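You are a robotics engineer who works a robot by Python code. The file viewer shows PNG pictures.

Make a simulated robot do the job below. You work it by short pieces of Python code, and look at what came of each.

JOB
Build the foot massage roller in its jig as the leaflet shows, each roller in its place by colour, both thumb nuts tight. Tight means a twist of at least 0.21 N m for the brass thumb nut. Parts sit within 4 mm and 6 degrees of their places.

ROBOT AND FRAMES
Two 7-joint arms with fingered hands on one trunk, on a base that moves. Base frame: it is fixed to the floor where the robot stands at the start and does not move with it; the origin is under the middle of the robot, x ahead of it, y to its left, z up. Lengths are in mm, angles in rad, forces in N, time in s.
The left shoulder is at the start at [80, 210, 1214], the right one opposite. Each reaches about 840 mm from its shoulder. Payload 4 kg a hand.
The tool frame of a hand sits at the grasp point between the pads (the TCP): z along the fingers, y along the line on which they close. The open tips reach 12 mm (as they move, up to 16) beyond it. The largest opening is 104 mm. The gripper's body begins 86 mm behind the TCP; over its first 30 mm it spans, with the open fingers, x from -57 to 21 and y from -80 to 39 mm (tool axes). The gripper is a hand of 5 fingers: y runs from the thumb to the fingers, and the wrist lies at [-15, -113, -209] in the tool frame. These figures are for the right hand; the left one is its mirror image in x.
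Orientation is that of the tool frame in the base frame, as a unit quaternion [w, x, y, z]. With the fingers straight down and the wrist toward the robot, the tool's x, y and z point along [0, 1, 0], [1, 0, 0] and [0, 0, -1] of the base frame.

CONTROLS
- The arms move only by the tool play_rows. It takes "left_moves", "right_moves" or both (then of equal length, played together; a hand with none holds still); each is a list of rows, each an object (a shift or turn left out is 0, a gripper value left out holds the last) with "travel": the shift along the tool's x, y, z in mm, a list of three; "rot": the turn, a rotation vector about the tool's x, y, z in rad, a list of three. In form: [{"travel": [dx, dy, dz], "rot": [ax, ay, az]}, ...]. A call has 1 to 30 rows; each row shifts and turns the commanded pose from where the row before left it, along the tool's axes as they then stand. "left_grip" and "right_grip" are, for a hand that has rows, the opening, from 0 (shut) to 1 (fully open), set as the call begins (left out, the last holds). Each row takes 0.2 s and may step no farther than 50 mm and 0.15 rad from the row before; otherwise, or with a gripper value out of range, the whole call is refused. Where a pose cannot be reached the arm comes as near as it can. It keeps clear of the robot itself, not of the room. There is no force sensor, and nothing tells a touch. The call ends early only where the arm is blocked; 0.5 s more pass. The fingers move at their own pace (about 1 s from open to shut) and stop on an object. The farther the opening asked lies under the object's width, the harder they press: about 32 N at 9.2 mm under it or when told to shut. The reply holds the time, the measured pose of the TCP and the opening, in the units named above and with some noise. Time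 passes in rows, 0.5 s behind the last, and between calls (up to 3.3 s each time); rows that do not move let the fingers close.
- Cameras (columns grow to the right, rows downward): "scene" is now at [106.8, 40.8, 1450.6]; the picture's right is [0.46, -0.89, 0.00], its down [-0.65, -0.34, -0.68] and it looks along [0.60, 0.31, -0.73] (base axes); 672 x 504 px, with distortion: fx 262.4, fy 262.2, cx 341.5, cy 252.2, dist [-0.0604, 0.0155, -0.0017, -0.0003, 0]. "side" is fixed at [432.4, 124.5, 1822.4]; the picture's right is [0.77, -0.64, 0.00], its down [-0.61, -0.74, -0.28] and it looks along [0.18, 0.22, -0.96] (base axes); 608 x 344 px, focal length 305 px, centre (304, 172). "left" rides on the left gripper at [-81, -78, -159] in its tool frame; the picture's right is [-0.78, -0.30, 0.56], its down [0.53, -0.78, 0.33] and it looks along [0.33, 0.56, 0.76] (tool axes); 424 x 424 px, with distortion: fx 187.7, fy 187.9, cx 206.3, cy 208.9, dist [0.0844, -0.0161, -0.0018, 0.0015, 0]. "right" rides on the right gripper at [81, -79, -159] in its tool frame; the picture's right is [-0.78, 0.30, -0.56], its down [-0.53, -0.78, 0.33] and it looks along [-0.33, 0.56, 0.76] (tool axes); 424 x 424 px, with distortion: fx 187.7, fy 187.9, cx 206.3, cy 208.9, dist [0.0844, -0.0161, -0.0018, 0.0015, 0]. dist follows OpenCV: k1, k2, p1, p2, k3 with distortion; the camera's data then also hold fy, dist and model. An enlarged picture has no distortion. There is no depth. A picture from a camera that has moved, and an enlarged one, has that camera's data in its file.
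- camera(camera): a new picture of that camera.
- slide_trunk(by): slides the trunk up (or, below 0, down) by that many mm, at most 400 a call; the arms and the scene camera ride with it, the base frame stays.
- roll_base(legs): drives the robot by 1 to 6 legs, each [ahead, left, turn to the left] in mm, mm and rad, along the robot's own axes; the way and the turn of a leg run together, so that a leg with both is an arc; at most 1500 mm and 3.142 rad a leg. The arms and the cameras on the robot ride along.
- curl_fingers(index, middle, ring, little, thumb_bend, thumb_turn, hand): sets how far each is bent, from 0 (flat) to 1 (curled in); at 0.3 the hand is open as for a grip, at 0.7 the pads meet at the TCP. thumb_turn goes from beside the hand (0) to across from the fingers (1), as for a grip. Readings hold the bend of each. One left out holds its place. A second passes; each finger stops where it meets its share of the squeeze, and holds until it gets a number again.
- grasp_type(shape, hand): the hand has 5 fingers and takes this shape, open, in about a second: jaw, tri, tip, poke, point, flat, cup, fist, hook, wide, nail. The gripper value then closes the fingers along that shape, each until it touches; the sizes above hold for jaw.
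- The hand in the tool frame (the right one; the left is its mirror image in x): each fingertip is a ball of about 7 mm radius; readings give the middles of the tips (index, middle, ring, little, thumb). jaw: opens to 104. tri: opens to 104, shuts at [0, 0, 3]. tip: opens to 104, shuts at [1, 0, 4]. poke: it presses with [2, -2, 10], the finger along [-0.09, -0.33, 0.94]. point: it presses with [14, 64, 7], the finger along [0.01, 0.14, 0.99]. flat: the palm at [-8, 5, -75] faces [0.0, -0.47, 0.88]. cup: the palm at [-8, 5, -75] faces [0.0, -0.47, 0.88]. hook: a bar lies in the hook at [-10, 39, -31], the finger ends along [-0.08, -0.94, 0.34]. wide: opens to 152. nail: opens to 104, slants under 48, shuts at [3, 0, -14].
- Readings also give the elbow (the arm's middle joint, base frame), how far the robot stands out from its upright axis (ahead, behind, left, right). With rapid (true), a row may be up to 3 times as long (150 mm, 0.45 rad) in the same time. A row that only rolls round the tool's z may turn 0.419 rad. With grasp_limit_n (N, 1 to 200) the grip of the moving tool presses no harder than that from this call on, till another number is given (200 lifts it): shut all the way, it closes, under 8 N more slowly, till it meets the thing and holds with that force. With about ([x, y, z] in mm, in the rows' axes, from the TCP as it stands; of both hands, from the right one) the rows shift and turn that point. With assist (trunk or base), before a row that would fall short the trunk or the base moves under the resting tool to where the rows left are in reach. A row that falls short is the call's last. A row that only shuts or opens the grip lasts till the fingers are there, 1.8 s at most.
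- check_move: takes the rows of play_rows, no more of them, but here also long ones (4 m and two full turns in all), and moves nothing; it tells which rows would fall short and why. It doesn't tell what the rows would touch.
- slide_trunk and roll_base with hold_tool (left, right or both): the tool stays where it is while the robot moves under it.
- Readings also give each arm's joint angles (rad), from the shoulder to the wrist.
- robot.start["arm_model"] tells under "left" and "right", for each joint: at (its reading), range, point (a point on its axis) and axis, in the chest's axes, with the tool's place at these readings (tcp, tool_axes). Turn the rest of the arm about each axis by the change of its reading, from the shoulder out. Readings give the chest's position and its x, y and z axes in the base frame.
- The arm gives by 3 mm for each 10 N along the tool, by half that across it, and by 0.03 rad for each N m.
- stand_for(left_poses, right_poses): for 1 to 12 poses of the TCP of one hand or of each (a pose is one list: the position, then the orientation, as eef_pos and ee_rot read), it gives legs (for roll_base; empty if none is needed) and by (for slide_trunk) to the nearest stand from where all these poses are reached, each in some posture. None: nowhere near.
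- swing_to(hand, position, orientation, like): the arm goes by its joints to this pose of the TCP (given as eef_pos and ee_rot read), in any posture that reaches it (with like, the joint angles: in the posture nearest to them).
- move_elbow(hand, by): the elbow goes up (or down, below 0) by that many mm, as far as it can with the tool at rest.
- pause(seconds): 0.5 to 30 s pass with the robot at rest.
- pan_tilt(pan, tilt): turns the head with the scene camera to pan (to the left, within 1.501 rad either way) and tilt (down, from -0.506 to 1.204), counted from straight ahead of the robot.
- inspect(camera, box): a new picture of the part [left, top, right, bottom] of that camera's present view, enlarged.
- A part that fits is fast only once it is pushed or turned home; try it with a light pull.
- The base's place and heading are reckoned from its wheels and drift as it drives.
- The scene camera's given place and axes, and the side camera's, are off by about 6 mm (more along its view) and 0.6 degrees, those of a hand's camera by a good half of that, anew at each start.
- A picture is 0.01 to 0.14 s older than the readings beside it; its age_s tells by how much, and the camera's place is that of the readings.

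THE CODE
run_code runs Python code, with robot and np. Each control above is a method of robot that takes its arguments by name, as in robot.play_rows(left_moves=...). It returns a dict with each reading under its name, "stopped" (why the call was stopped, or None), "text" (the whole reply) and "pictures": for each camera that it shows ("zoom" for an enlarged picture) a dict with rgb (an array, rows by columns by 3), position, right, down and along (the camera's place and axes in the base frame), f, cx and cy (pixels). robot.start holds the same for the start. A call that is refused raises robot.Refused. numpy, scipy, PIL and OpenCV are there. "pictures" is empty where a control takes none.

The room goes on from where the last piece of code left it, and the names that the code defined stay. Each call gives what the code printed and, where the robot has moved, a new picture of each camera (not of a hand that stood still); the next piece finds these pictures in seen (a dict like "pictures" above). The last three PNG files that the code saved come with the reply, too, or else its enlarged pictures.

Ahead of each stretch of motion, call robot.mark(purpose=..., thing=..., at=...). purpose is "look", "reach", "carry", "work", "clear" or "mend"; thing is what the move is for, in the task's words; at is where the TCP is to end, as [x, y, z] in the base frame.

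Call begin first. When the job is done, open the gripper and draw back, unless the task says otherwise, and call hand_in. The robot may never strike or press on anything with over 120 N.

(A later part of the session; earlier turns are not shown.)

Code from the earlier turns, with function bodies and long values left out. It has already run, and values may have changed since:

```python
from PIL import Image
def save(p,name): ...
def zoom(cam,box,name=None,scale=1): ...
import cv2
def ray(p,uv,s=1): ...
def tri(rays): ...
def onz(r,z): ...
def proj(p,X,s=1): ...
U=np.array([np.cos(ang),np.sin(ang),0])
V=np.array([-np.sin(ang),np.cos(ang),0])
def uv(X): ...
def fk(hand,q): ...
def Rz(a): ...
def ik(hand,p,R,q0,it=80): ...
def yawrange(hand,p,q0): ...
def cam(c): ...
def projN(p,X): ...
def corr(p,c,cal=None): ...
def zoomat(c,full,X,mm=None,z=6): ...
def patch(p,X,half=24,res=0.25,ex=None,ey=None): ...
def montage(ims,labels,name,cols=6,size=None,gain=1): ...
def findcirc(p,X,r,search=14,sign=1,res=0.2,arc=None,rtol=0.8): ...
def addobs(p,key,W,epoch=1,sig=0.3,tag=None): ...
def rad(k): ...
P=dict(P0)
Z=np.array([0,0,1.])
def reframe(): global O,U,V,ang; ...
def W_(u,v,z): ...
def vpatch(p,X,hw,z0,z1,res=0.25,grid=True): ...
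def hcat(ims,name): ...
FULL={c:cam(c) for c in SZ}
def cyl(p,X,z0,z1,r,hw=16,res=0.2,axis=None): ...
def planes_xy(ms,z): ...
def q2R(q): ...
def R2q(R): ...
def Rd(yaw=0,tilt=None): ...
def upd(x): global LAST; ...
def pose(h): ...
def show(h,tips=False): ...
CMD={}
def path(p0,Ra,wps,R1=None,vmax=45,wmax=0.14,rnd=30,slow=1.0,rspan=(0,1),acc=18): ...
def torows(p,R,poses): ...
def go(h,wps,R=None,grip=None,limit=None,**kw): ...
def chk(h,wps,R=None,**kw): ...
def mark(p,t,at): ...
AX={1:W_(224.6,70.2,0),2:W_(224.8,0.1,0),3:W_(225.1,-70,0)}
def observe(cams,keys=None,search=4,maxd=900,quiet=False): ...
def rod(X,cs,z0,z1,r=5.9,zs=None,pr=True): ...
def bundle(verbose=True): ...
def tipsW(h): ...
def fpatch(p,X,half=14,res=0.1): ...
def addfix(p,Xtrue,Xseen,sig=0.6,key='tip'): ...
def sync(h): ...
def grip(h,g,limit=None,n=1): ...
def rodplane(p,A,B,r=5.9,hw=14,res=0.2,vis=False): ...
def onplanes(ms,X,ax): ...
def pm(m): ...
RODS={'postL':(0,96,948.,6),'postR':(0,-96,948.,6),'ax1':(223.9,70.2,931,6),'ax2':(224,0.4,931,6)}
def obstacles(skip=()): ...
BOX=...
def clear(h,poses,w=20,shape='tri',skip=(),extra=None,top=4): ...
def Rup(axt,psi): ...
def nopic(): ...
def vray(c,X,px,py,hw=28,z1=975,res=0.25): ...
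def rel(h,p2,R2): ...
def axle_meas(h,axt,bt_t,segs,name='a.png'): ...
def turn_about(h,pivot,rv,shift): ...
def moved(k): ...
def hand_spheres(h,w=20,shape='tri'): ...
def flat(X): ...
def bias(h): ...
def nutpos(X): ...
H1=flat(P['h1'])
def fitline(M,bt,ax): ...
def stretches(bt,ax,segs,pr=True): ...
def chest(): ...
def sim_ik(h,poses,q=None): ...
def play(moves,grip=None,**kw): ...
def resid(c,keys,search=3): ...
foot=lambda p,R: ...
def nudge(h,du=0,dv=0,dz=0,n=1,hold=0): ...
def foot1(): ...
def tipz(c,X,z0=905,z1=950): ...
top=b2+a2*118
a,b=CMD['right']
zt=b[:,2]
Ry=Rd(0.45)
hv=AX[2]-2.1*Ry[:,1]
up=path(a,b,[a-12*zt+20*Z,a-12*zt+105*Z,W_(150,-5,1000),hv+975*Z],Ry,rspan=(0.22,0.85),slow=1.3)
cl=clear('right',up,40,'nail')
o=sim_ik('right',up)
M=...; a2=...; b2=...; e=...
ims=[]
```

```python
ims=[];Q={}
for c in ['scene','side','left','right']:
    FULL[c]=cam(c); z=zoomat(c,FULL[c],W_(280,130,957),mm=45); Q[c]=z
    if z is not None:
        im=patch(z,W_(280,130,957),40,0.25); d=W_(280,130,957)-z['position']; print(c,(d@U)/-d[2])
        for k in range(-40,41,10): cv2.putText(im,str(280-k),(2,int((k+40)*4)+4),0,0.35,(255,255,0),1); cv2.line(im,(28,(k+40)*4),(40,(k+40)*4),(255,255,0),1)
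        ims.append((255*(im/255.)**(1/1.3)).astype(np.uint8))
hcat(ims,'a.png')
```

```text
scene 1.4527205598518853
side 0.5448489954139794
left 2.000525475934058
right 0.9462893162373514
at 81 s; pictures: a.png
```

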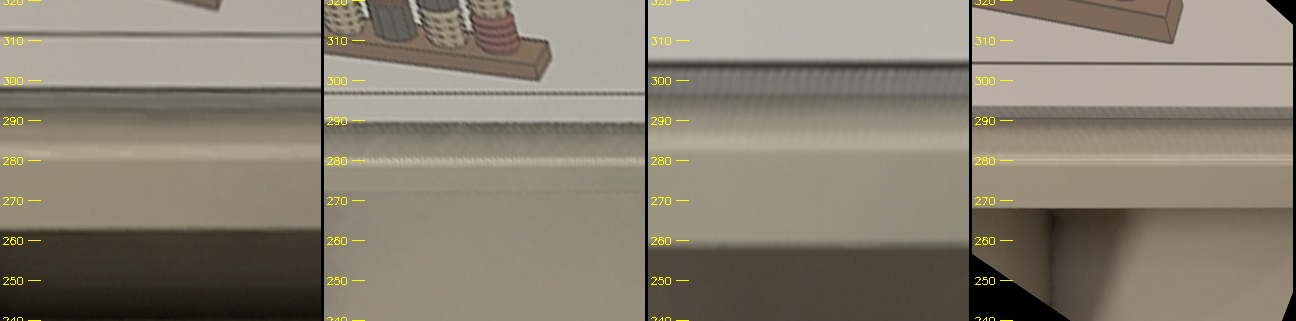

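```python
BOX['shelf']=(277,430,-310,310,942,960);BOX['leaf']=(300,430,-220,220,990,1240)
AX[2]=W_(224.3,0.05,0);AX[1]=W_(224.5,69.95,0)
hv=AX[2]-2.1*Ry[:,1]
mark('reach','axle',hv+906*Z)
play({'right':[CMD['right']]+path(*CMD['right'],[hv+906*Z],vmax=20,acc=10,slow=1.5)},{'right':0.2},grasp_limit_n=8); show('right',True)
def rod_tool(h,X,segs):
    M=stretches(X,Z,segs); b2,a2,e=fitline(M,X,Z); p,R=pose(h); s=(p[2]-3-b2[2])/a2[2]
    print('rod at pinch, tool',R.T@(b2+s*a2-p),'tilt',round(a2@U,3),round(a2@V,3),e); return R.T@(b2+s*a2-p),b2,a2
ctool,b2,a2=rod_tool('right',AX[2]+815*Z,{'scene':[(15,60)],'left':[(15,60)],'right':[(15,60)]})
p,R=pose('right'); z=zoomat('right',FULL['right'],p,mm=40); Image.fromarray(z['rgb']).save('a.png')
print(resid('right',['rC','r1','r2','cM']))
```

```text
t=83.4 right uvz=[221.36  -0.05 905.1 ] yaw=0.454 tilt(u,v)=[ 0.25 -0.06] w=19.8 elbow=[-108. -172.  959.] q=[-0.14  0.98 -0.31  1.11  0.3  -1.4  -0.03] chestz=1145.2
   tips [[7.6, 17.2, 3.4], [-9.3, 16.9, 4.4], [-25.6, -7.5, -55.7], [-36.0, -8.1, -61.9], [-0.1, -18.2, 3.0]] bend [0.62, 0.62, 0.95, 0.96, 0.63, 1.0]
scene (15, 60) {'off': -0.053, 'sl': 0.001, 'r': 5.922, 'rms': 0.016} [-0.04 -1.  ]
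left (15, 60) {'off': 0.37, 'sl': -0.001, 'r': 5.949, 'rms': 0.009} [-0.55 -0.83]
right (15, 60) {'off': -0.216, 'sl': 0.002, 'r': 6.022, 'rms': 0.003} [-0.35 -0.94]
rod at pinch, tool [-0.86  2.22  3.01] tilt 0.002 -0.002 [-0.12 -0.16  0.27]
[('rC', array([-0.73,  0.27])), ('r1', array([-0.97,  0.56])), ('r2', array([-1.01,  0.69])), ('cM', array([-0.17,  0.8 ]))]
at 83 s; pictures: scene, right, side, a.png
```

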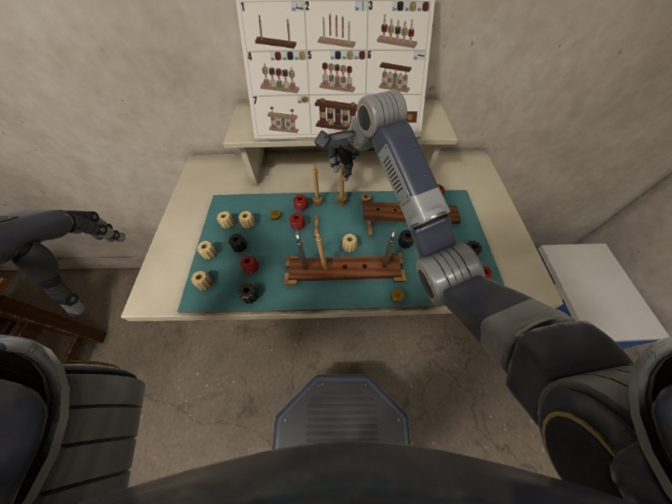

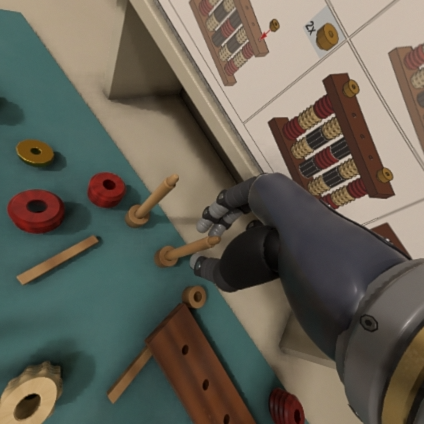

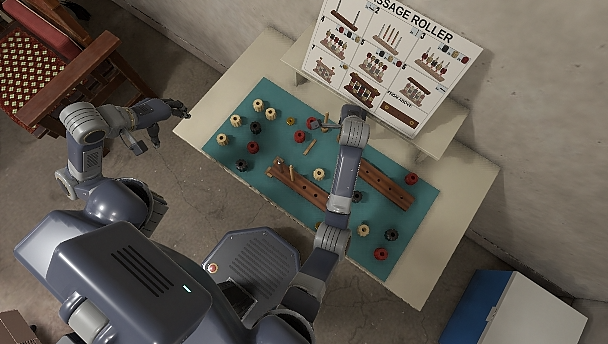

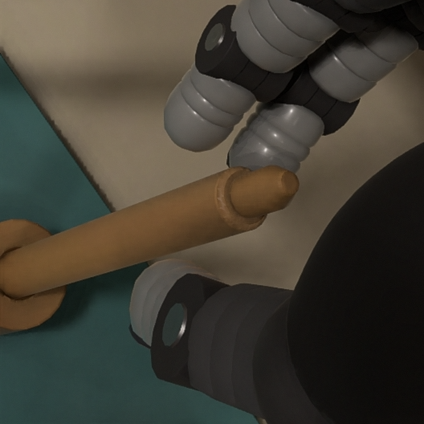

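```python
grip('right',0.034,8); show('right',True)
mark('carry','axle',flat(P['h2'])+905*Z)
nudge('right',dz=10,n=2,hold=2); show('right',True)
ctool,b2,a2=rod_tool('right',AX[2]+815*Z,{'scene':[(15,60)],'left':[(15,60)],'right':[(15,60)]})
p,R=pose('right'); z=zoomat('right',FULL['right'],p,mm=40); Image.fromarray(z['rgb']).save('a.png')
```

```text
t=84.7 right uvz=[221.36  -0.05 905.1 ] yaw=0.454 tilt(u,v)=[ 0.25 -0.06] w=6.0 elbow=[-108. -172.  959.] q=[-0.14  0.97 -0.31  1.11  0.3  -1.4  -0.03] chestz=1145.2
   tips [[9.0, 10.1, 4.5], [-8.7, 9.1, 3.0], [-25.0, -6.9, -60.3], [-36.5, -7.9, -65.8], [-1.1, -8.6, 2.3]] bend [0.67, 0.69, 0.98, 0.99, 0.68, 1.0]
t=85.9 right uvz=[222.3   -0.41 914.4 ] yaw=0.454 tilt(u,v)=[ 0.25 -0.06] w=6.0 elbow=[-107. -173.  968.] q=[-0.14  0.99 -0.31  1.11  0.31 -1.42 -0.02] chestz=1145.2
   tips [[9.0, 10.1, 4.5], [-8.3, 6.9, 3.3], [-25.5, -5.4, -64.6], [-37.2, -6.1, -70.9], [-1.1, -8.6, 2.3]] bend [0.68, 0.7, 1.0, 1.0, 0.68, 1.0]
scene (15, 60) {'off': -0.685, 'sl': -0.024, 'r': 5.9, 'rms': 0.013} [-0.04 -1.  ]
left (15, 60) {'off': 0.043, 'sl': -0.024, 'r': 5.946, 'rms': 0.014} [-0.55 -0.83]
right (15, 60) {'off': 0.186, 'sl': -0.025, 'r': 6.071, 'rms': 0.007} [-0.34 -0.94]
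rod at pinch, tool [1.76 2.06 3.  ] tilt 0.007 0.024 [ 0.14  0.18 -0.3 ]
at 86 s; pictures: scene, right, side, a.png
```

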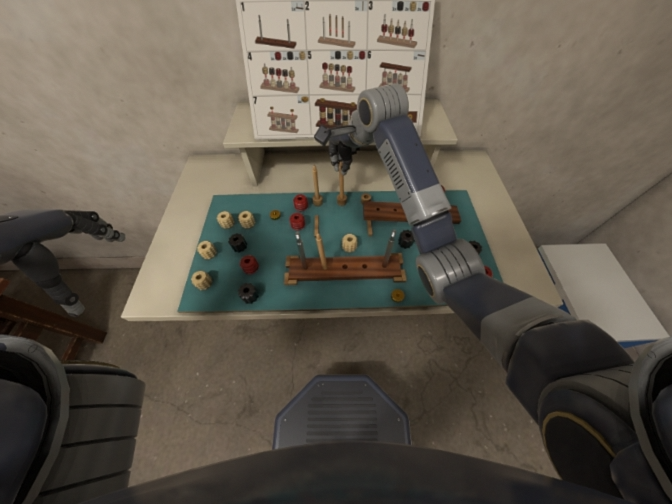

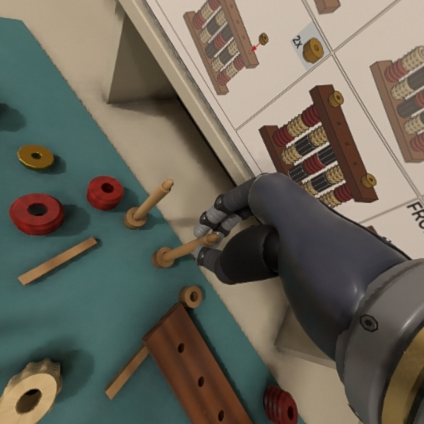

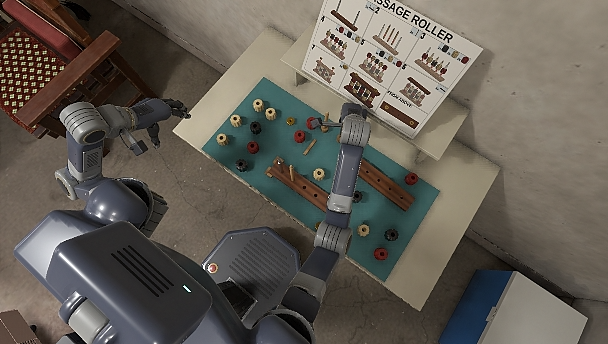

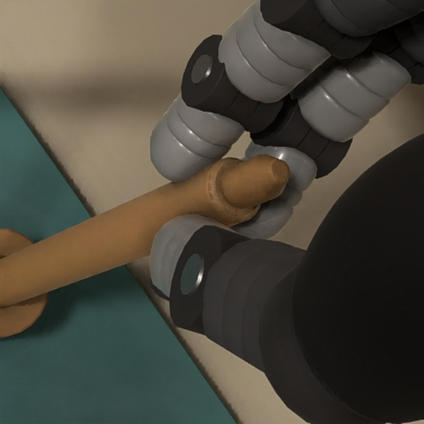

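```python
upd(robot.curl_fingers(hand='right',index=0.675,middle=0.675,thumb_bend=0.73)); show('right',True)
ctool,b2,a2=rod_tool('right',AX[2]+815*Z,{'scene':[(15,60)],'left':[(15,60)],'right':[(15,60)]})
p,R=pose('right'); z=zoomat('right',FULL['right'],p,mm=40); hcat([z['rgb'],tipz('scene',b2+a2*110,880,950)],'a.png')
```

```text
t=86.8 right uvz=[222.3   -0.41 914.2 ] yaw=0.454 tilt(u,v)=[ 0.25 -0.06] w=6.9 elbow=[-107. -173.  968.] q=[-0.14  0.99 -0.31  1.11  0.31 -1.42 -0.02] chestz=1145.2
   tips [[7.3, 12.4, 4.0], [-7.4, 14.2, 4.6], [-25.2, -4.5, -65.8], [-36.8, -5.5, -70.5], [-0.6, -7.3, 2.8]] bend [0.63, 0.65, 1.0, 1.0, 0.71, 1.0]
scene (15, 60) {'off': -0.859, 'sl': -0.031, 'r': 5.901, 'rms': 0.021} [-0.04 -1.  ]
left (15, 60) {'off': -0.823, 'sl': -0.04, 'r': 5.938, 'rms': 0.006} [-0.55 -0.83]
right (15, 60) {'off': -0.416, 'sl': -0.037, 'r': 6.025, 'rms': 0.006} [-0.34 -0.94]
rod at pinch, tool [1.02 4.58 3.01] tilt 0.027 0.03 [ 0.13  0.17 -0.29]
at 87 s; pictures: scene, side, a.png
```

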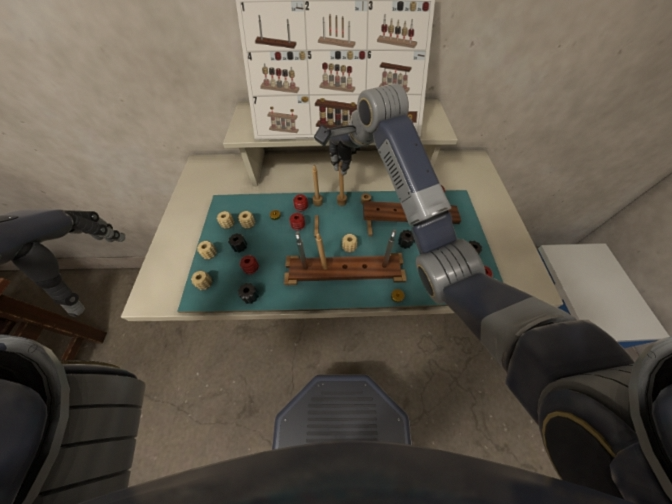

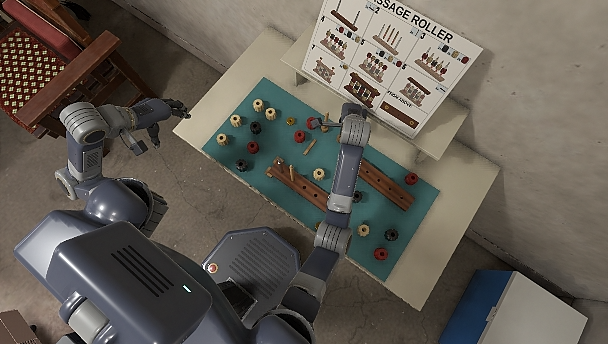

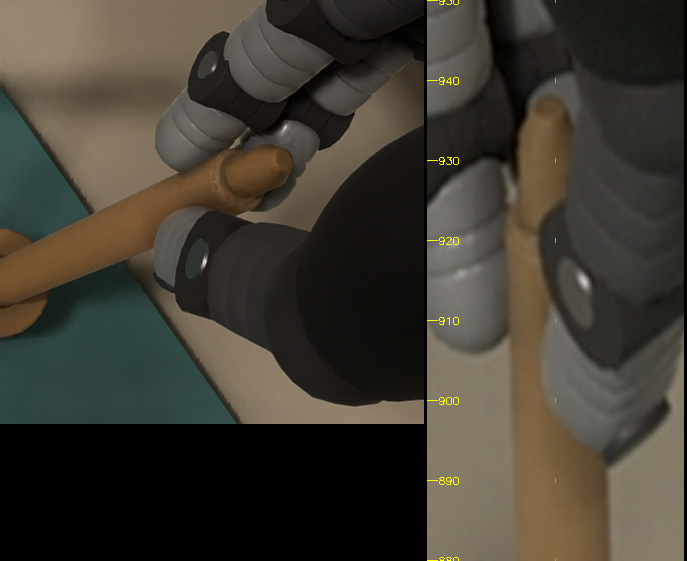

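```python
a,b=CMD['right']; p,R=pose('right'); a=a-2.2*U-2.4*V
ct=np.array([0.4,4.6,3.0]); H2=flat(P['h2'])
Lg=914.2-3-(937.5-136); print(Lg)   # foot below the pinch
tg=H2+(807+12+Lg)*Z-Ry@ct
rodS=np.array([[*(ct+np.array([0,0,s])),6] for s in np.arange(-20,Lg-4,8)])
ps=[(a,b),(a+4*Z,b),(a+12*Z,b)]+path(a+12*Z,b,[a+48*Z,tg+32*Z+10*U,tg],vmax=40,acc=14,slow=1.6,rnd=25)
print(len(ps),clear('right',ps[4:],8,'tri',skip=('ax2',),extra=rodS))
play({'right':ps}); show('right',True)
del RODS['ax2']
p,R=pose('right'); bt=p+R@(ct+[0,0,Lg])
M=stretches(bt,Z,{'scene':[(6,30),(30,70)],'left':[(6,30),(30,70)],'right':[(6,30),(30,70)]})
b2,a2,e=fitline(M,bt,Z);print(uv(b2),a2@U,a2@V,e)
ims=[]
for c in ['right','scene','left','side']:
    FULL[c]=cam(c); Q[c]=zoomat(c,FULL[c],H2+870*Z,mm=85)
    if Q[c] is not None: ims.append(vpatch(Q[c],H2,22,790,960)[0])
hcat(ims,'a.png')
```

```text
109.70000000000005
13 [('base', (15.7, 8, [0.0, 5.0, 103.0])), ('cM', (27.3, 4, [0.0, 5.0, 103.0])), ('a1', (28.4, 8, [9.0, 20.0, -12.0])), ('table', (31.7, 8, [0.0, 5.0, 103.0]))]
t=89.9 right uvz=[ -3.49  -1.64 929.  ] yaw=0.450 tilt(u,v)=[0.15 0.18] w=6.8 elbow=[-202. -186.  882.] q=[-0.14  0.58 -0.44  2.05  0.17 -1.92  0.23] chestz=1143.3
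   tips [[7.3, 12.4, 4.0], [-7.4, 14.2, 4.6], [-25.2, -4.5, -65.8], [-36.8, -5.5, -70.5], [-0.6, -7.3, 2.8]] bend [0.64, 0.65, 1.0, 1.0, 0.71, 1.0]
scene (6, 30) {'off': 4.924, 'sl': -0.008, 'r': 5.16, 'rms': 0.064} [-0.06 -1.  ]
scene (30, 70) {'off': 4.197, 'sl': -0.059, 'r': 6.011, 'rms': 0.054} [-0.06 -1.  ]
right (6, 30) {'off': 5.259, 'sl': -0.018, 'r': 5.178, 'rms': 0.045} [-0.32 -0.95]
right (30, 70) {'off': 4.276, 'sl': -0.066, 'r': 6.029, 'rms': 0.012} [-0.32 -0.95]
[ -2.12  -4.14 816.32] 0.035383639289169516 0.021939785409734812 [ 0.02 -0.02  0.02 -0.02]
at 90 s; pictures: scene, right, side, a.png
```

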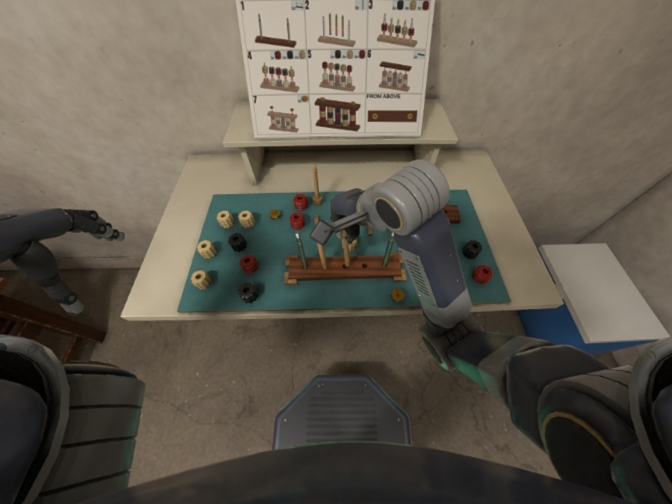

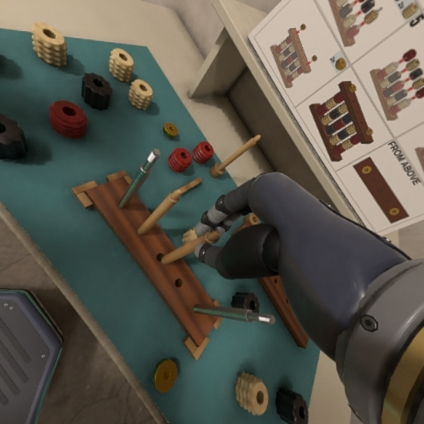

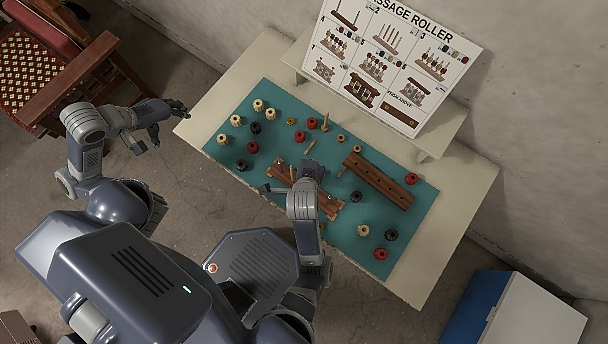

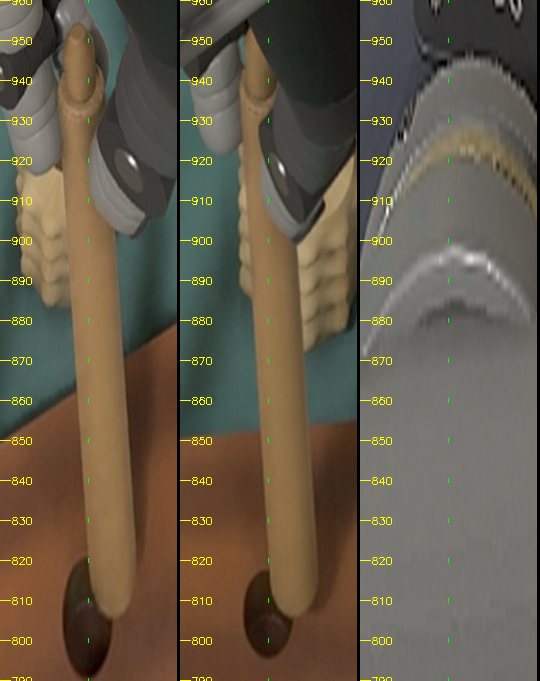

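```python
def arc_to_cam(z,X,half=1.25):
    d=z['position']-X; t=np.arctan2(-(d@U),-(d@V)); return (t-half,t+half)
def footray(c,X,ref,r=5.95,search=4,sign=-1):
    """ray to the centre of the foot's rim; camera residual taken out by reference circles"""
    rs=resid(c,ref); d=np.mean([x[1] for x in rs],0) if rs else np.zeros(2)
    z=zoomat(c,FULL[c],X,mm=14); f=findcirc(z,X,r,search,sign=sign,res=0.1,arc=arc_to_cam(z,X),rtol=0.2)
    o=z['position']-d[0]*U-d[1]*V; w=f['W']-d[0]*U-d[1]*V
    print(' ',c,'resid',d,[x[0] for x in rs],'r',round(f['r'],2),round(f['inl'],2),uv(w))
    return (o,(w-o)/np.linalg.norm(w-o)),f['vis']
X0=W_(-1,-6,818)
r1,v1=footray('right',X0,['h3','nutR','rA','rB']); r2,v2=footray('scene',X0,['h3','nutR','rA','kM'])
X,e=tri([r1,r2]);print(uv(X),e,np.degrees(np.arccos(r1[1]@r2[1])))
for zz in (815,817,819): print(uv(onz(r1,zz)),uv(onz(r2,zz)))
p,R=pose('right'); print('pinch',uv(p+R@ct))
hcat([v1,v2],'a.png')
```

```text
right resid [ 0.29 -0.56] ['h3', 'rA', 'rB'] r 5.87 0.92 [ -1.44  -5.48 818.  ]
  scene resid [-0.1   0.05] ['h3', 'nutR', 'rA'] r 5.95 0.63 [ -1.35  -6.25 818.  ]
[ -0.4   -6.09 815.92] [0.3224049282262673, 0.32240492822607675] 9.965890703783392
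[ -0.24  -5.97 815.  ] [  0.36  -6.4  815.  ]
[ -1.04  -5.65 817.  ] [ -0.78  -6.3  817.  ]
[ -1.84  -5.32 819.  ] [ -1.92  -6.2  819.  ]
pinch [  0.49   0.73 926.02]
at 90 s; pictures: a.png
```

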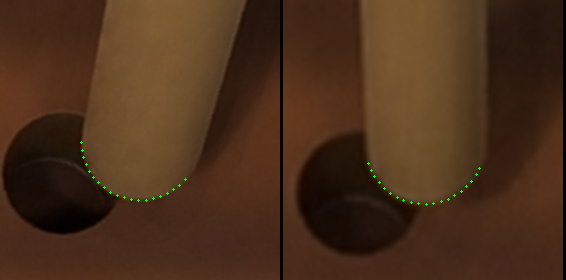

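```python
btw=W_(-0.9,-6.0,816); pin=p+R@ct; axw=(pin-btw)/np.linalg.norm(pin-btw); bt_t=R.T@(btw-p)
a,b=turn_about('right',btw,np.cross(axw,Z),H2+810*Z-btw)
ps=path(*CMD['right'],[a],b,acc=2.5,vmax=2.5,wmax=0.03); o=sim_ik('right',ps);print(len(ps),o[-1][:2])
mark('work','axle into the middle hole',H2+908*Z)
play({'right':ps+[ps[-1]]}); show('right',True)
def foot2(Hx,h='right',refs=(['h3','rA','rB'],['h3','nutR','rA'])):
    p,R=pose(h); X0=p+R@bt_t+1.0*Z
    r1,v1=footray(h,X0,refs[0],search=3); r2,v2=footray('scene',X0,refs[1],search=3)
    M=stretches(X0,Z,{'scene':[(25,70)],h:[(25,70)]})
    a_,b_=onz(r1,X0[2]),onz(r2,X0[2]); print('pred',uv(X0),'hand',uv(a_),'scene',uv(b_),'pinch',uv(p+R@ct))
    hcat([v1,v2],'a.png'); return (a_+b_)/2
f=foot2(H2)
```

```text
3 (array([-0.13,  0.52, -0.42,  2.07,  0.19, -1.85,  0.23]), True)
t=90.8 right uvz=[ -3.95  -1.41 923.7 ] yaw=0.451 tilt(u,v)=[0.53 3.71] w=6.8 elbow=[-214. -191.  874.] q=[-0.12  0.51 -0.41  2.08  0.2  -1.85  0.22] chestz=1143.3
   tips [[7.3, 12.4, 4.0], [-7.4, 14.2, 4.6], [-25.2, -4.5, -65.8], [-36.8, -5.5, -70.5], [-0.6, -7.3, 2.8]] bend [0.64, 0.65, 1.0, 1.0, 0.71, 1.0]
  right resid [ 0.6  -0.74] ['h3', 'rA', 'rB'] r 5.97 1.0 [ -1.15   0.56 811.67]
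  scene resid [-0.07  0.01] ['h3', 'nutR', 'rA'] r 5.96 0.9 [ -0.85  -0.32 811.67]
scene (25, 70) {'off': 1.285, 'sl': -0.006, 'r': 5.943, 'rms': 0.031} [-0.06 -1.  ]
right (25, 70) {'off': 1.131, 'sl': -0.006, 'r': 5.983, 'rms': 0.008} [-0.23 -0.97]
pred [ -0.58   1.21 811.67] hand [ -1.15   0.56 811.67] scene [ -0.85  -0.32 811.67] pinch [  0.05   1.14 920.9 ]
at 91 s; pictures: scene, right, side, a.png
```

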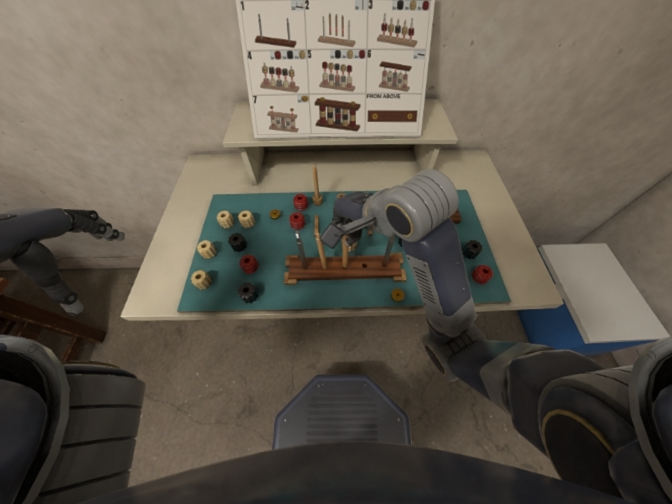

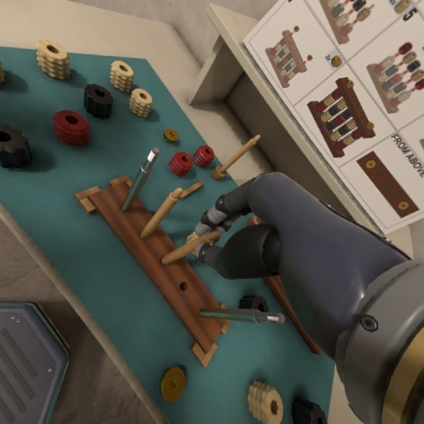

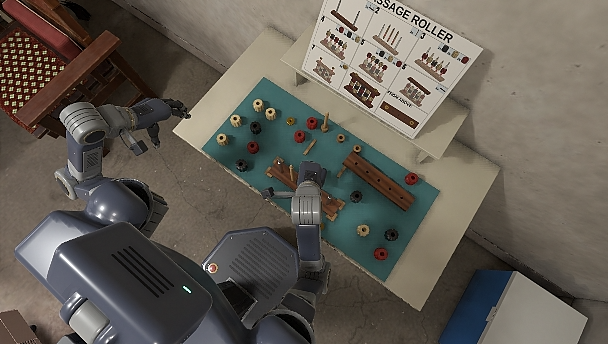

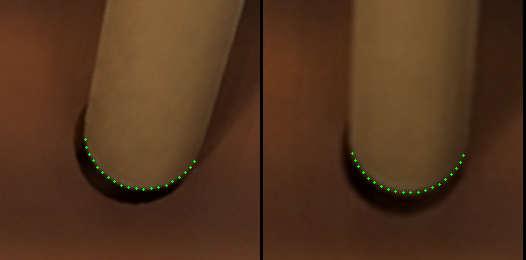

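```python
a,b=CMD['right']
play({'right':[(a+0.5*U-z_*Z,b) for z_ in (1.2,2.6,4,5.5,7)]}); show('right',True)
def lookhole(Hx,cams=('right','scene')):
    ims=[]
    for c in cams:
        FULL[c]=cam(c); z=zoomat(c,FULL[c],Hx+807*Z,mm=14); ims.append((255*(patch(z,Hx+807*Z,12,0.08)/255.)**(1/1.4)).astype(np.uint8))
        z=zoomat(c,FULL[c],Hx+925*Z,mm=30); ims.append(vpatch(z,Hx,16,905,945,res=0.125)[0])
    hcat(ims,'a.png')
lookhole(H2)
```

```text
t=92.2 right uvz=[ -2.47  -1.7  918.1 ] yaw=0.451 tilt(u,v)=[0.62 3.64] w=6.8 elbow=[-222. -195.  868.] q=[-0.11  0.49 -0.42  2.08  0.19 -1.82  0.21] chestz=1143.2
   tips [[7.3, 12.4, 4.0], [-7.4, 14.2, 4.6], [-25.2, -4.5, -65.8], [-36.8, -5.5, -70.5], [-0.6, -7.3, 2.8]] bend [0.64, 0.65, 1.0, 1.0, 0.71, 1.0]
at 92 s; pictures: scene, right, side, a.png
```

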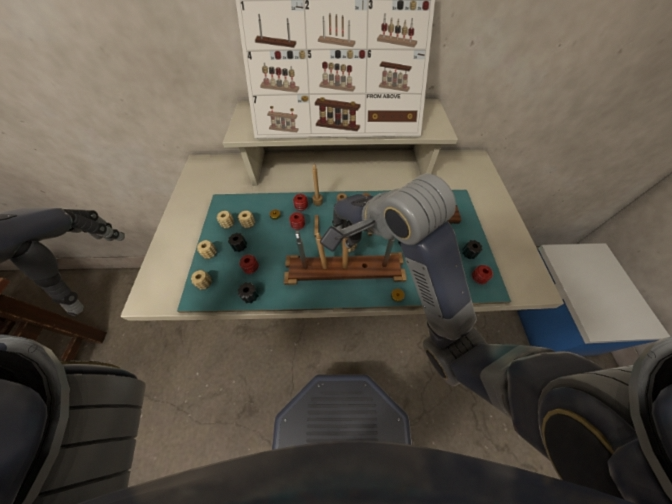

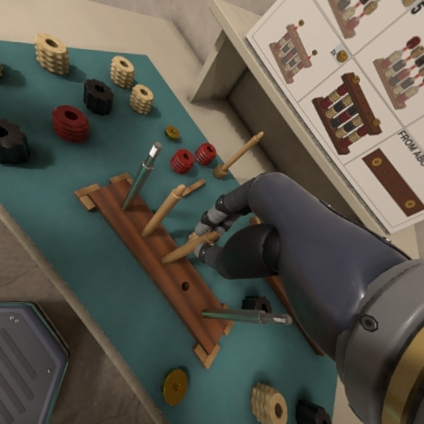

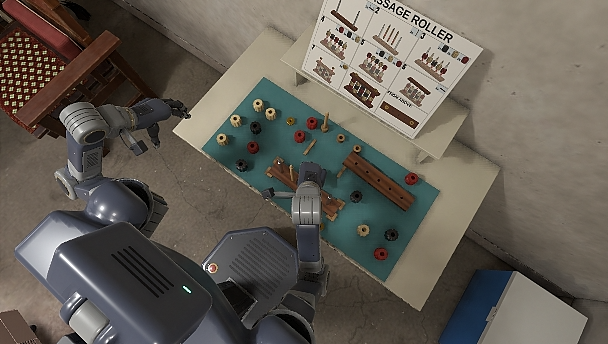

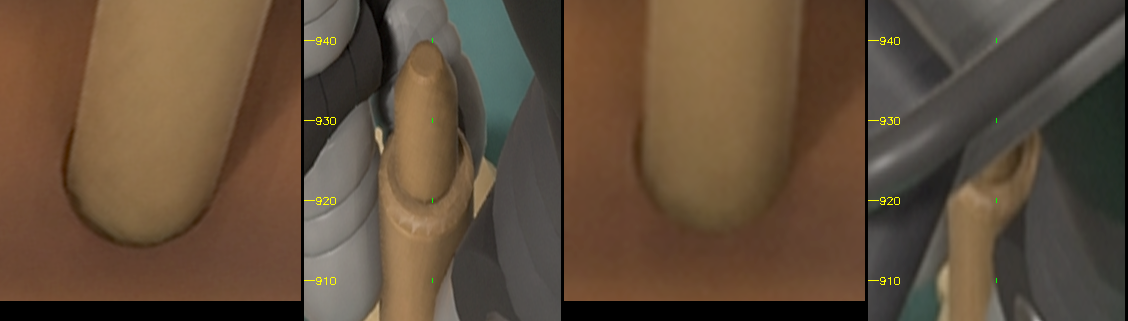

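```python
a,b=CMD['right']
play({'right':[(a-0.5*U-0.3*V-z_*Z,b) for z_ in (2.5,5.5,8.5,11,12.5)]}); show('right',True)
lookhole(H2)
M=stretches(H2+807*Z,Z,{'scene':[(15,70)],'right':[(15,70)]}); p,R=pose('right'); print(uv(p+R@ct))
```

```text
t=93.4 right uvz=[ -4.62  -2.79 905.7 ] yaw=0.451 tilt(u,v)=[0.53 3.71] w=5.8 elbow=[-234. -192.  865.] q=[-0.1   0.44 -0.43  2.08  0.17 -1.78  0.2 ] chestz=1143.3
   tips [[7.9, 11.9, 4.7], [-7.4, 14.2, 4.6], [-25.2, -4.5, -65.8], [-36.8, -5.5, -70.5], [-0.6, -7.3, 2.8]] bend [0.65, 0.65, 1.0, 1.0, 0.71, 1.0]
scene (15, 70) {'off': 0.861, 'sl': 0.013, 'r': 5.995, 'rms': 0.016} [-0.07 -1.  ]
right (15, 70) {'off': -0.058, 'sl': 0.013, 'r': 6.0, 'rms': 0.009} [-0.24 -0.97]
[ -0.63  -0.23 902.9 ]
at 93 s; pictures: scene, right, side, a.png
```

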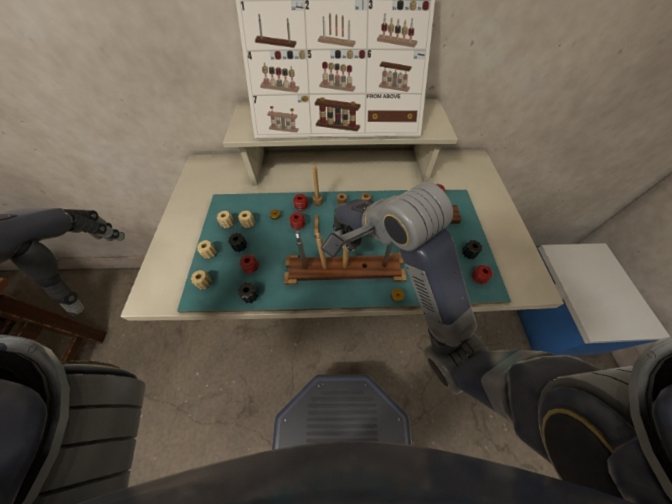

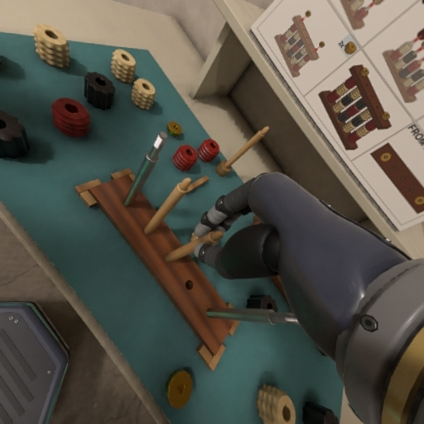

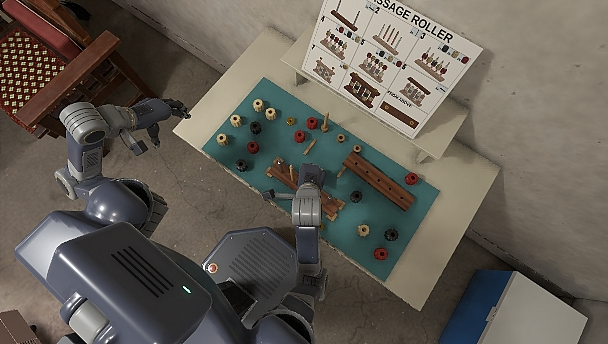

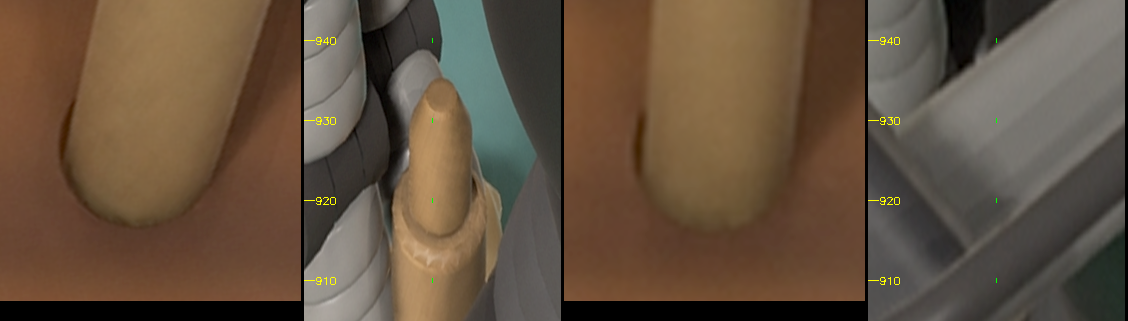

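```python
mark('clear','axle',H2+975*Z)
grip('right',0.21,8); RODS['a2']=(0,0,931,6)
def trunk(by):
    p0={h:pose(h)[0] for h in CMD}; upd(robot.slide_trunk(by=by))
    for h in CMD: CMD[h]=(CMD[h][0]+by*Z,CMD[h][1]); print(h,'bias',bias(h))
trunk(70)
hv=AX[1]-Ry@np.array([0.0,4.0,0])
mark('reach','axle',hv+906*Z)
ps=path(*CMD['right'],[hv+982*Z-14*U,hv+945*Z,hv+906*Z],Ry,vmax=42,acc=16,slow=1.8,rspan=(0,0.6),rnd=25); print(len(ps),clear('right',ps,20,skip=('ax1',)))
play({'right':ps+[ps[-1]]}); show('right',True)
ctool,b2,a2=rod_tool('right',AX[1]+815*Z,{'scene':[(15,60)],'left':[(15,60)],'right':[(15,60)]})
p,R=pose('right'); z=zoomat('right',FULL['right'],p,mm=40); Image.fromarray(z['rgb']).save('a.png')
print(resid('right',['rC','nutL','cM','cB']))
```

```text
left bias [-0.6 -0.8  1.2]
right bias [-1.27 -1.79  2.26]
10 [('shelf', (7.8, 9, [-9.0, 38.0, -48.0])), ('leaf', (31.4, 8, [-31.0, 8.0, -100.0])), ('a2', (34.5, 0, [0.0, -17.0, 3.0])), ('a1', (48.4, 0, [9.0, 17.0, 3.0]))]
t=98.7 right uvz=[220.33  70.13 903.9 ] yaw=0.454 tilt(u,v)=[-0.1   0.23] w=20.9 elbow=[-120. -149. 1023.] q=[-0.27  0.94 -0.36  0.92  0.25 -1.17  0.09] chestz=1213.8
   tips [[9.0, 18.2, 3.6], [-9.0, 17.9, 4.8], [-25.4, -7.6, -55.2], [-36.7, -8.1, -62.0], [0.6, -18.6, 2.5]] bend [0.61, 0.62, 0.95, 0.96, 0.62, 1.0]
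scene (15, 60) {'off': -0.15, 'sl': 0.001, 'r': 5.934, 'rms': 0.012} [ 0.09 -1.  ]
left (15, 60) {'off': -1.902, 'sl': -0.001, 'r': 5.908, 'rms': 0.021} [-0.45 -0.89]
right (15, 60) {'off': -1.135, 'sl': 0.003, 'r': 6.092, 'rms': 0.003} [-0.34 -0.94]
rod at pinch, tool [-3.08  6.57  2.99] tilt 0.001 -0.001 [ 0.06  0.21 -0.26]
[('rC', array([-1.78,  1.53])), ('nutL', array([-1.48,  1.34]))]
at 99 s; pictures: scene, right, left, side, a.png
```

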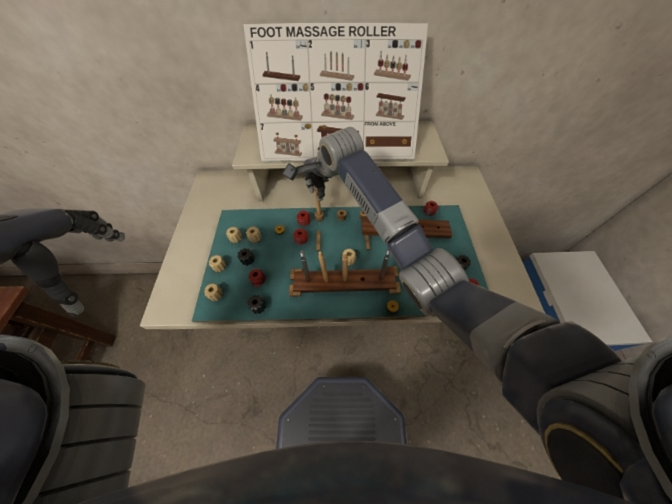

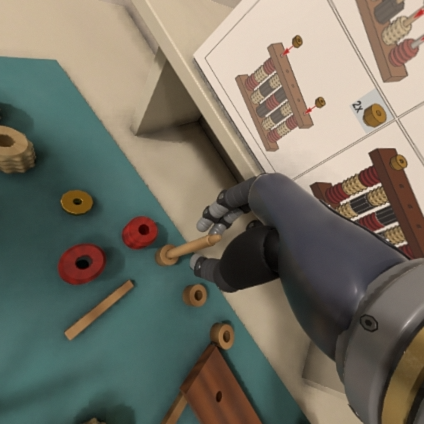

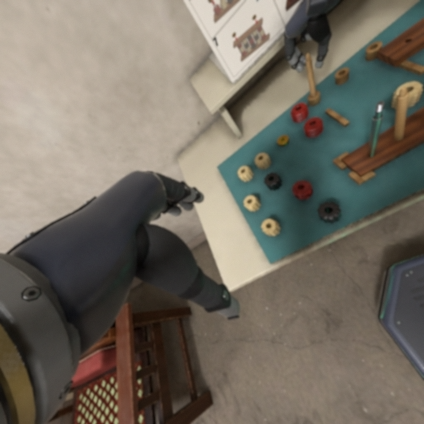

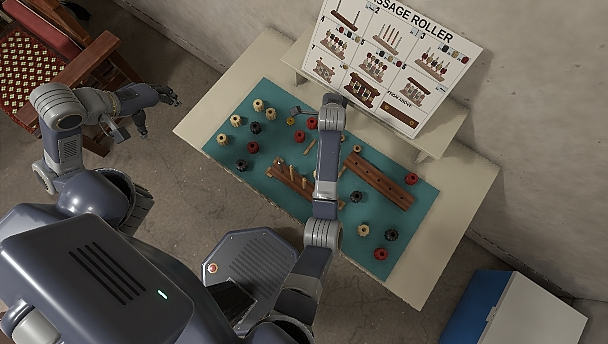

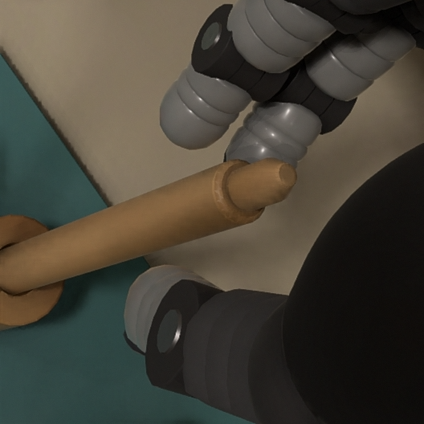

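```python
upd(robot.curl_fingers(hand='right',index=0.675,middle=0.675,thumb_bend=0.73)); show('right',True)
mark('carry','axle',flat(P['h3'])+905*Z)
nudge('right',dz=9,n=2,hold=1); show('right',True)
M=stretches(AX[1]+815*Z,Z,{'scene':[(15,60)],'left':[(15,60)],'right':[(15,60)]})
p,R=pose('right'); z=zoomat('right',FULL['right'],p,mm=40); hcat([z['rgb'],tipz('scene',AX[1],880,950)],'a.png')
```

```text
t=99.9 right uvz=[220.86  69.78 905.7 ] yaw=0.454 tilt(u,v)=[-0.03  0.32] w=6.8 elbow=[-120. -149. 1023.] q=[-0.27  0.94 -0.36  0.93  0.25 -1.17  0.09] chestz=1213.8
   tips [[6.1, 14.9, 5.1], [-10.5, 10.7, 4.5], [-25.4, -7.6, -55.2], [-36.7, -8.1, -62.0], [0.4, -4.7, 1.6]] bend [0.62, 0.66, 0.95, 0.96, 0.72, 1.0]
t=100.6 right uvz=[221.98  69.7  914.1 ] yaw=0.453 tilt(u,v)=[-0.03  0.32] w=6.4 elbow=[-119. -145. 1027.] q=[-0.27  0.95 -0.36  0.93  0.25 -1.2   0.09] chestz=1213.8
   tips [[6.5, 17.1, 5.4], [-10.1, 11.7, 4.8], [-25.4, -7.6, -55.2], [-36.7, -8.1, -62.0], [1.1, -3.2, 1.8]] bend [0.61, 0.66, 0.95, 0.96, 0.71, 1.0]
scene (15, 60) {'off': -1.596, 'sl': -0.025, 'r': 5.887, 'rms': 0.013} [ 0.09 -1.  ]
left (15, 60) {'off': -4.024, 'sl': -0.047, 'r': 5.945, 'rms': 0.015} [-0.45 -0.89]
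right (15, 60) {'off': -1.227, 'sl': -0.039, 'r': 5.964, 'rms': 0.006} [-0.33 -0.94]
at 101 s; pictures: scene, right, side, a.png
```

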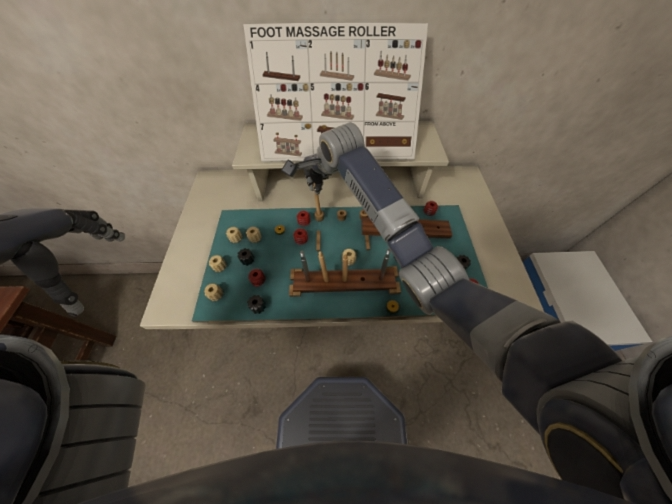

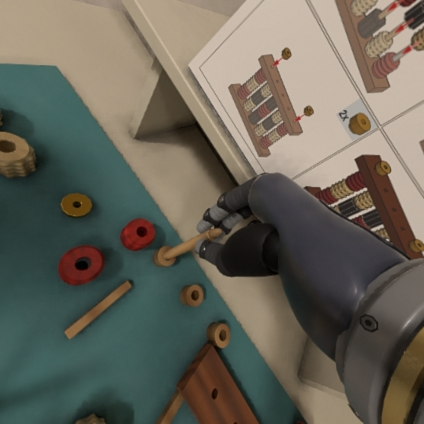

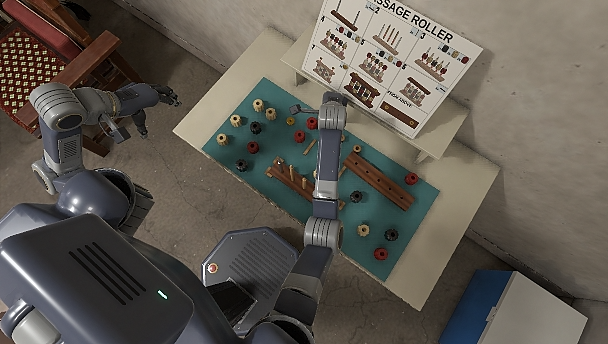

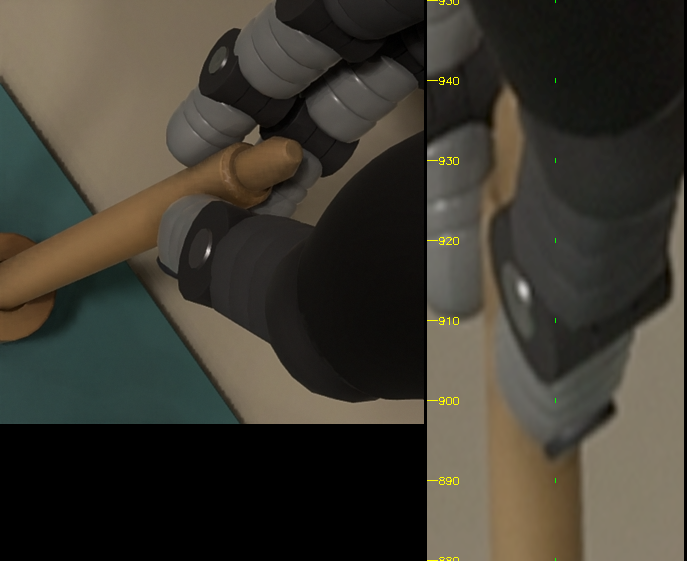

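```python
a,b=CMD['right']; p,R=pose('right'); a=a-3.0*U-2.0*V
ct=np.array([0.3,7.5,3.0]); H3=flat(P['h3']); Lg=109.0
Ry3=Rd(0.55)
tg=H3+(807+11+Lg)*Z-Ry3@ct+1.0*U
rodS=np.array([[*(ct+np.array([0,0,s])),6] for s in np.arange(-20,Lg-4,8)])
ps=[(a,b),(a+4*Z,b),(a+12*Z,b)]+path(a+12*Z,b,[a+55*Z,tg+45*Z+50*U,tg+22*Z,tg],Ry3,vmax=40,acc=14,slow=1.6,rnd=25)
print(len(ps),clear('right',ps[4:],8,'tri',skip=('ax1',),extra=rodS))
play({'right':ps}); show('right',True)
del RODS['ax1']
p,R=pose('right'); bt=p+R@(ct+[0,0,Lg])
M=stretches(bt,Z,{'scene':[(20,70)],'right':[(20,70)]})
ims=[]
for c in ['right','scene']:
    FULL[c]=cam(c); Q[c]=zoomat(c,FULL[c],H3+870*Z,mm=85); ims.append(vpatch(Q[c],H3,22,790,960)[0])
    z=zoomat(c,FULL[c],bt,mm=22); ims.append(patch(z,H3+818*Z,20,0.125))
hcat(ims,'a.png'); print(uv(bt))
```

```text
14 [('base', (14.0, 9, [0.0, 8.0, 103.0])), ('a2', (23.2, 9, [9.0, 20.0, -12.0])), ('postR', (24.7, 7, [0.0, -16.0, -6.0])), ('table', (30.0, 9, [0.0, 8.0, 103.0]))]
t=103.9 right uvz=[ -5.11 -51.27 929.4 ] yaw=0.546 tilt(u,v)=[0. 0.] w=6.4 elbow=[-285. -210.  920.] q=[ 0.05  0.27 -0.41  2.08  0.23 -1.68 -0.1 ] chestz=1215.1
   tips [[6.5, 17.1, 5.4], [-10.1, 11.7, 4.8], [-25.4, -7.6, -55.2], [-36.7, -8.1, -62.0], [1.1, -3.2, 1.8]] bend [0.61, 0.65, 0.95, 0.96, 0.71, 1.0]
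scene (20, 70) {'off': 5.329, 'sl': 0.07, 'r': 5.524, 'rms': 0.182} [-0.21 -0.98]
right (20, 70) {'off': 3.23, 'sl': -0.066, 'r': 6.165, 'rms': 0.012} [-0.22 -0.97]
[  1.15 -47.12 817.4 ]
at 104 s; pictures: scene, right, side, a.png
```

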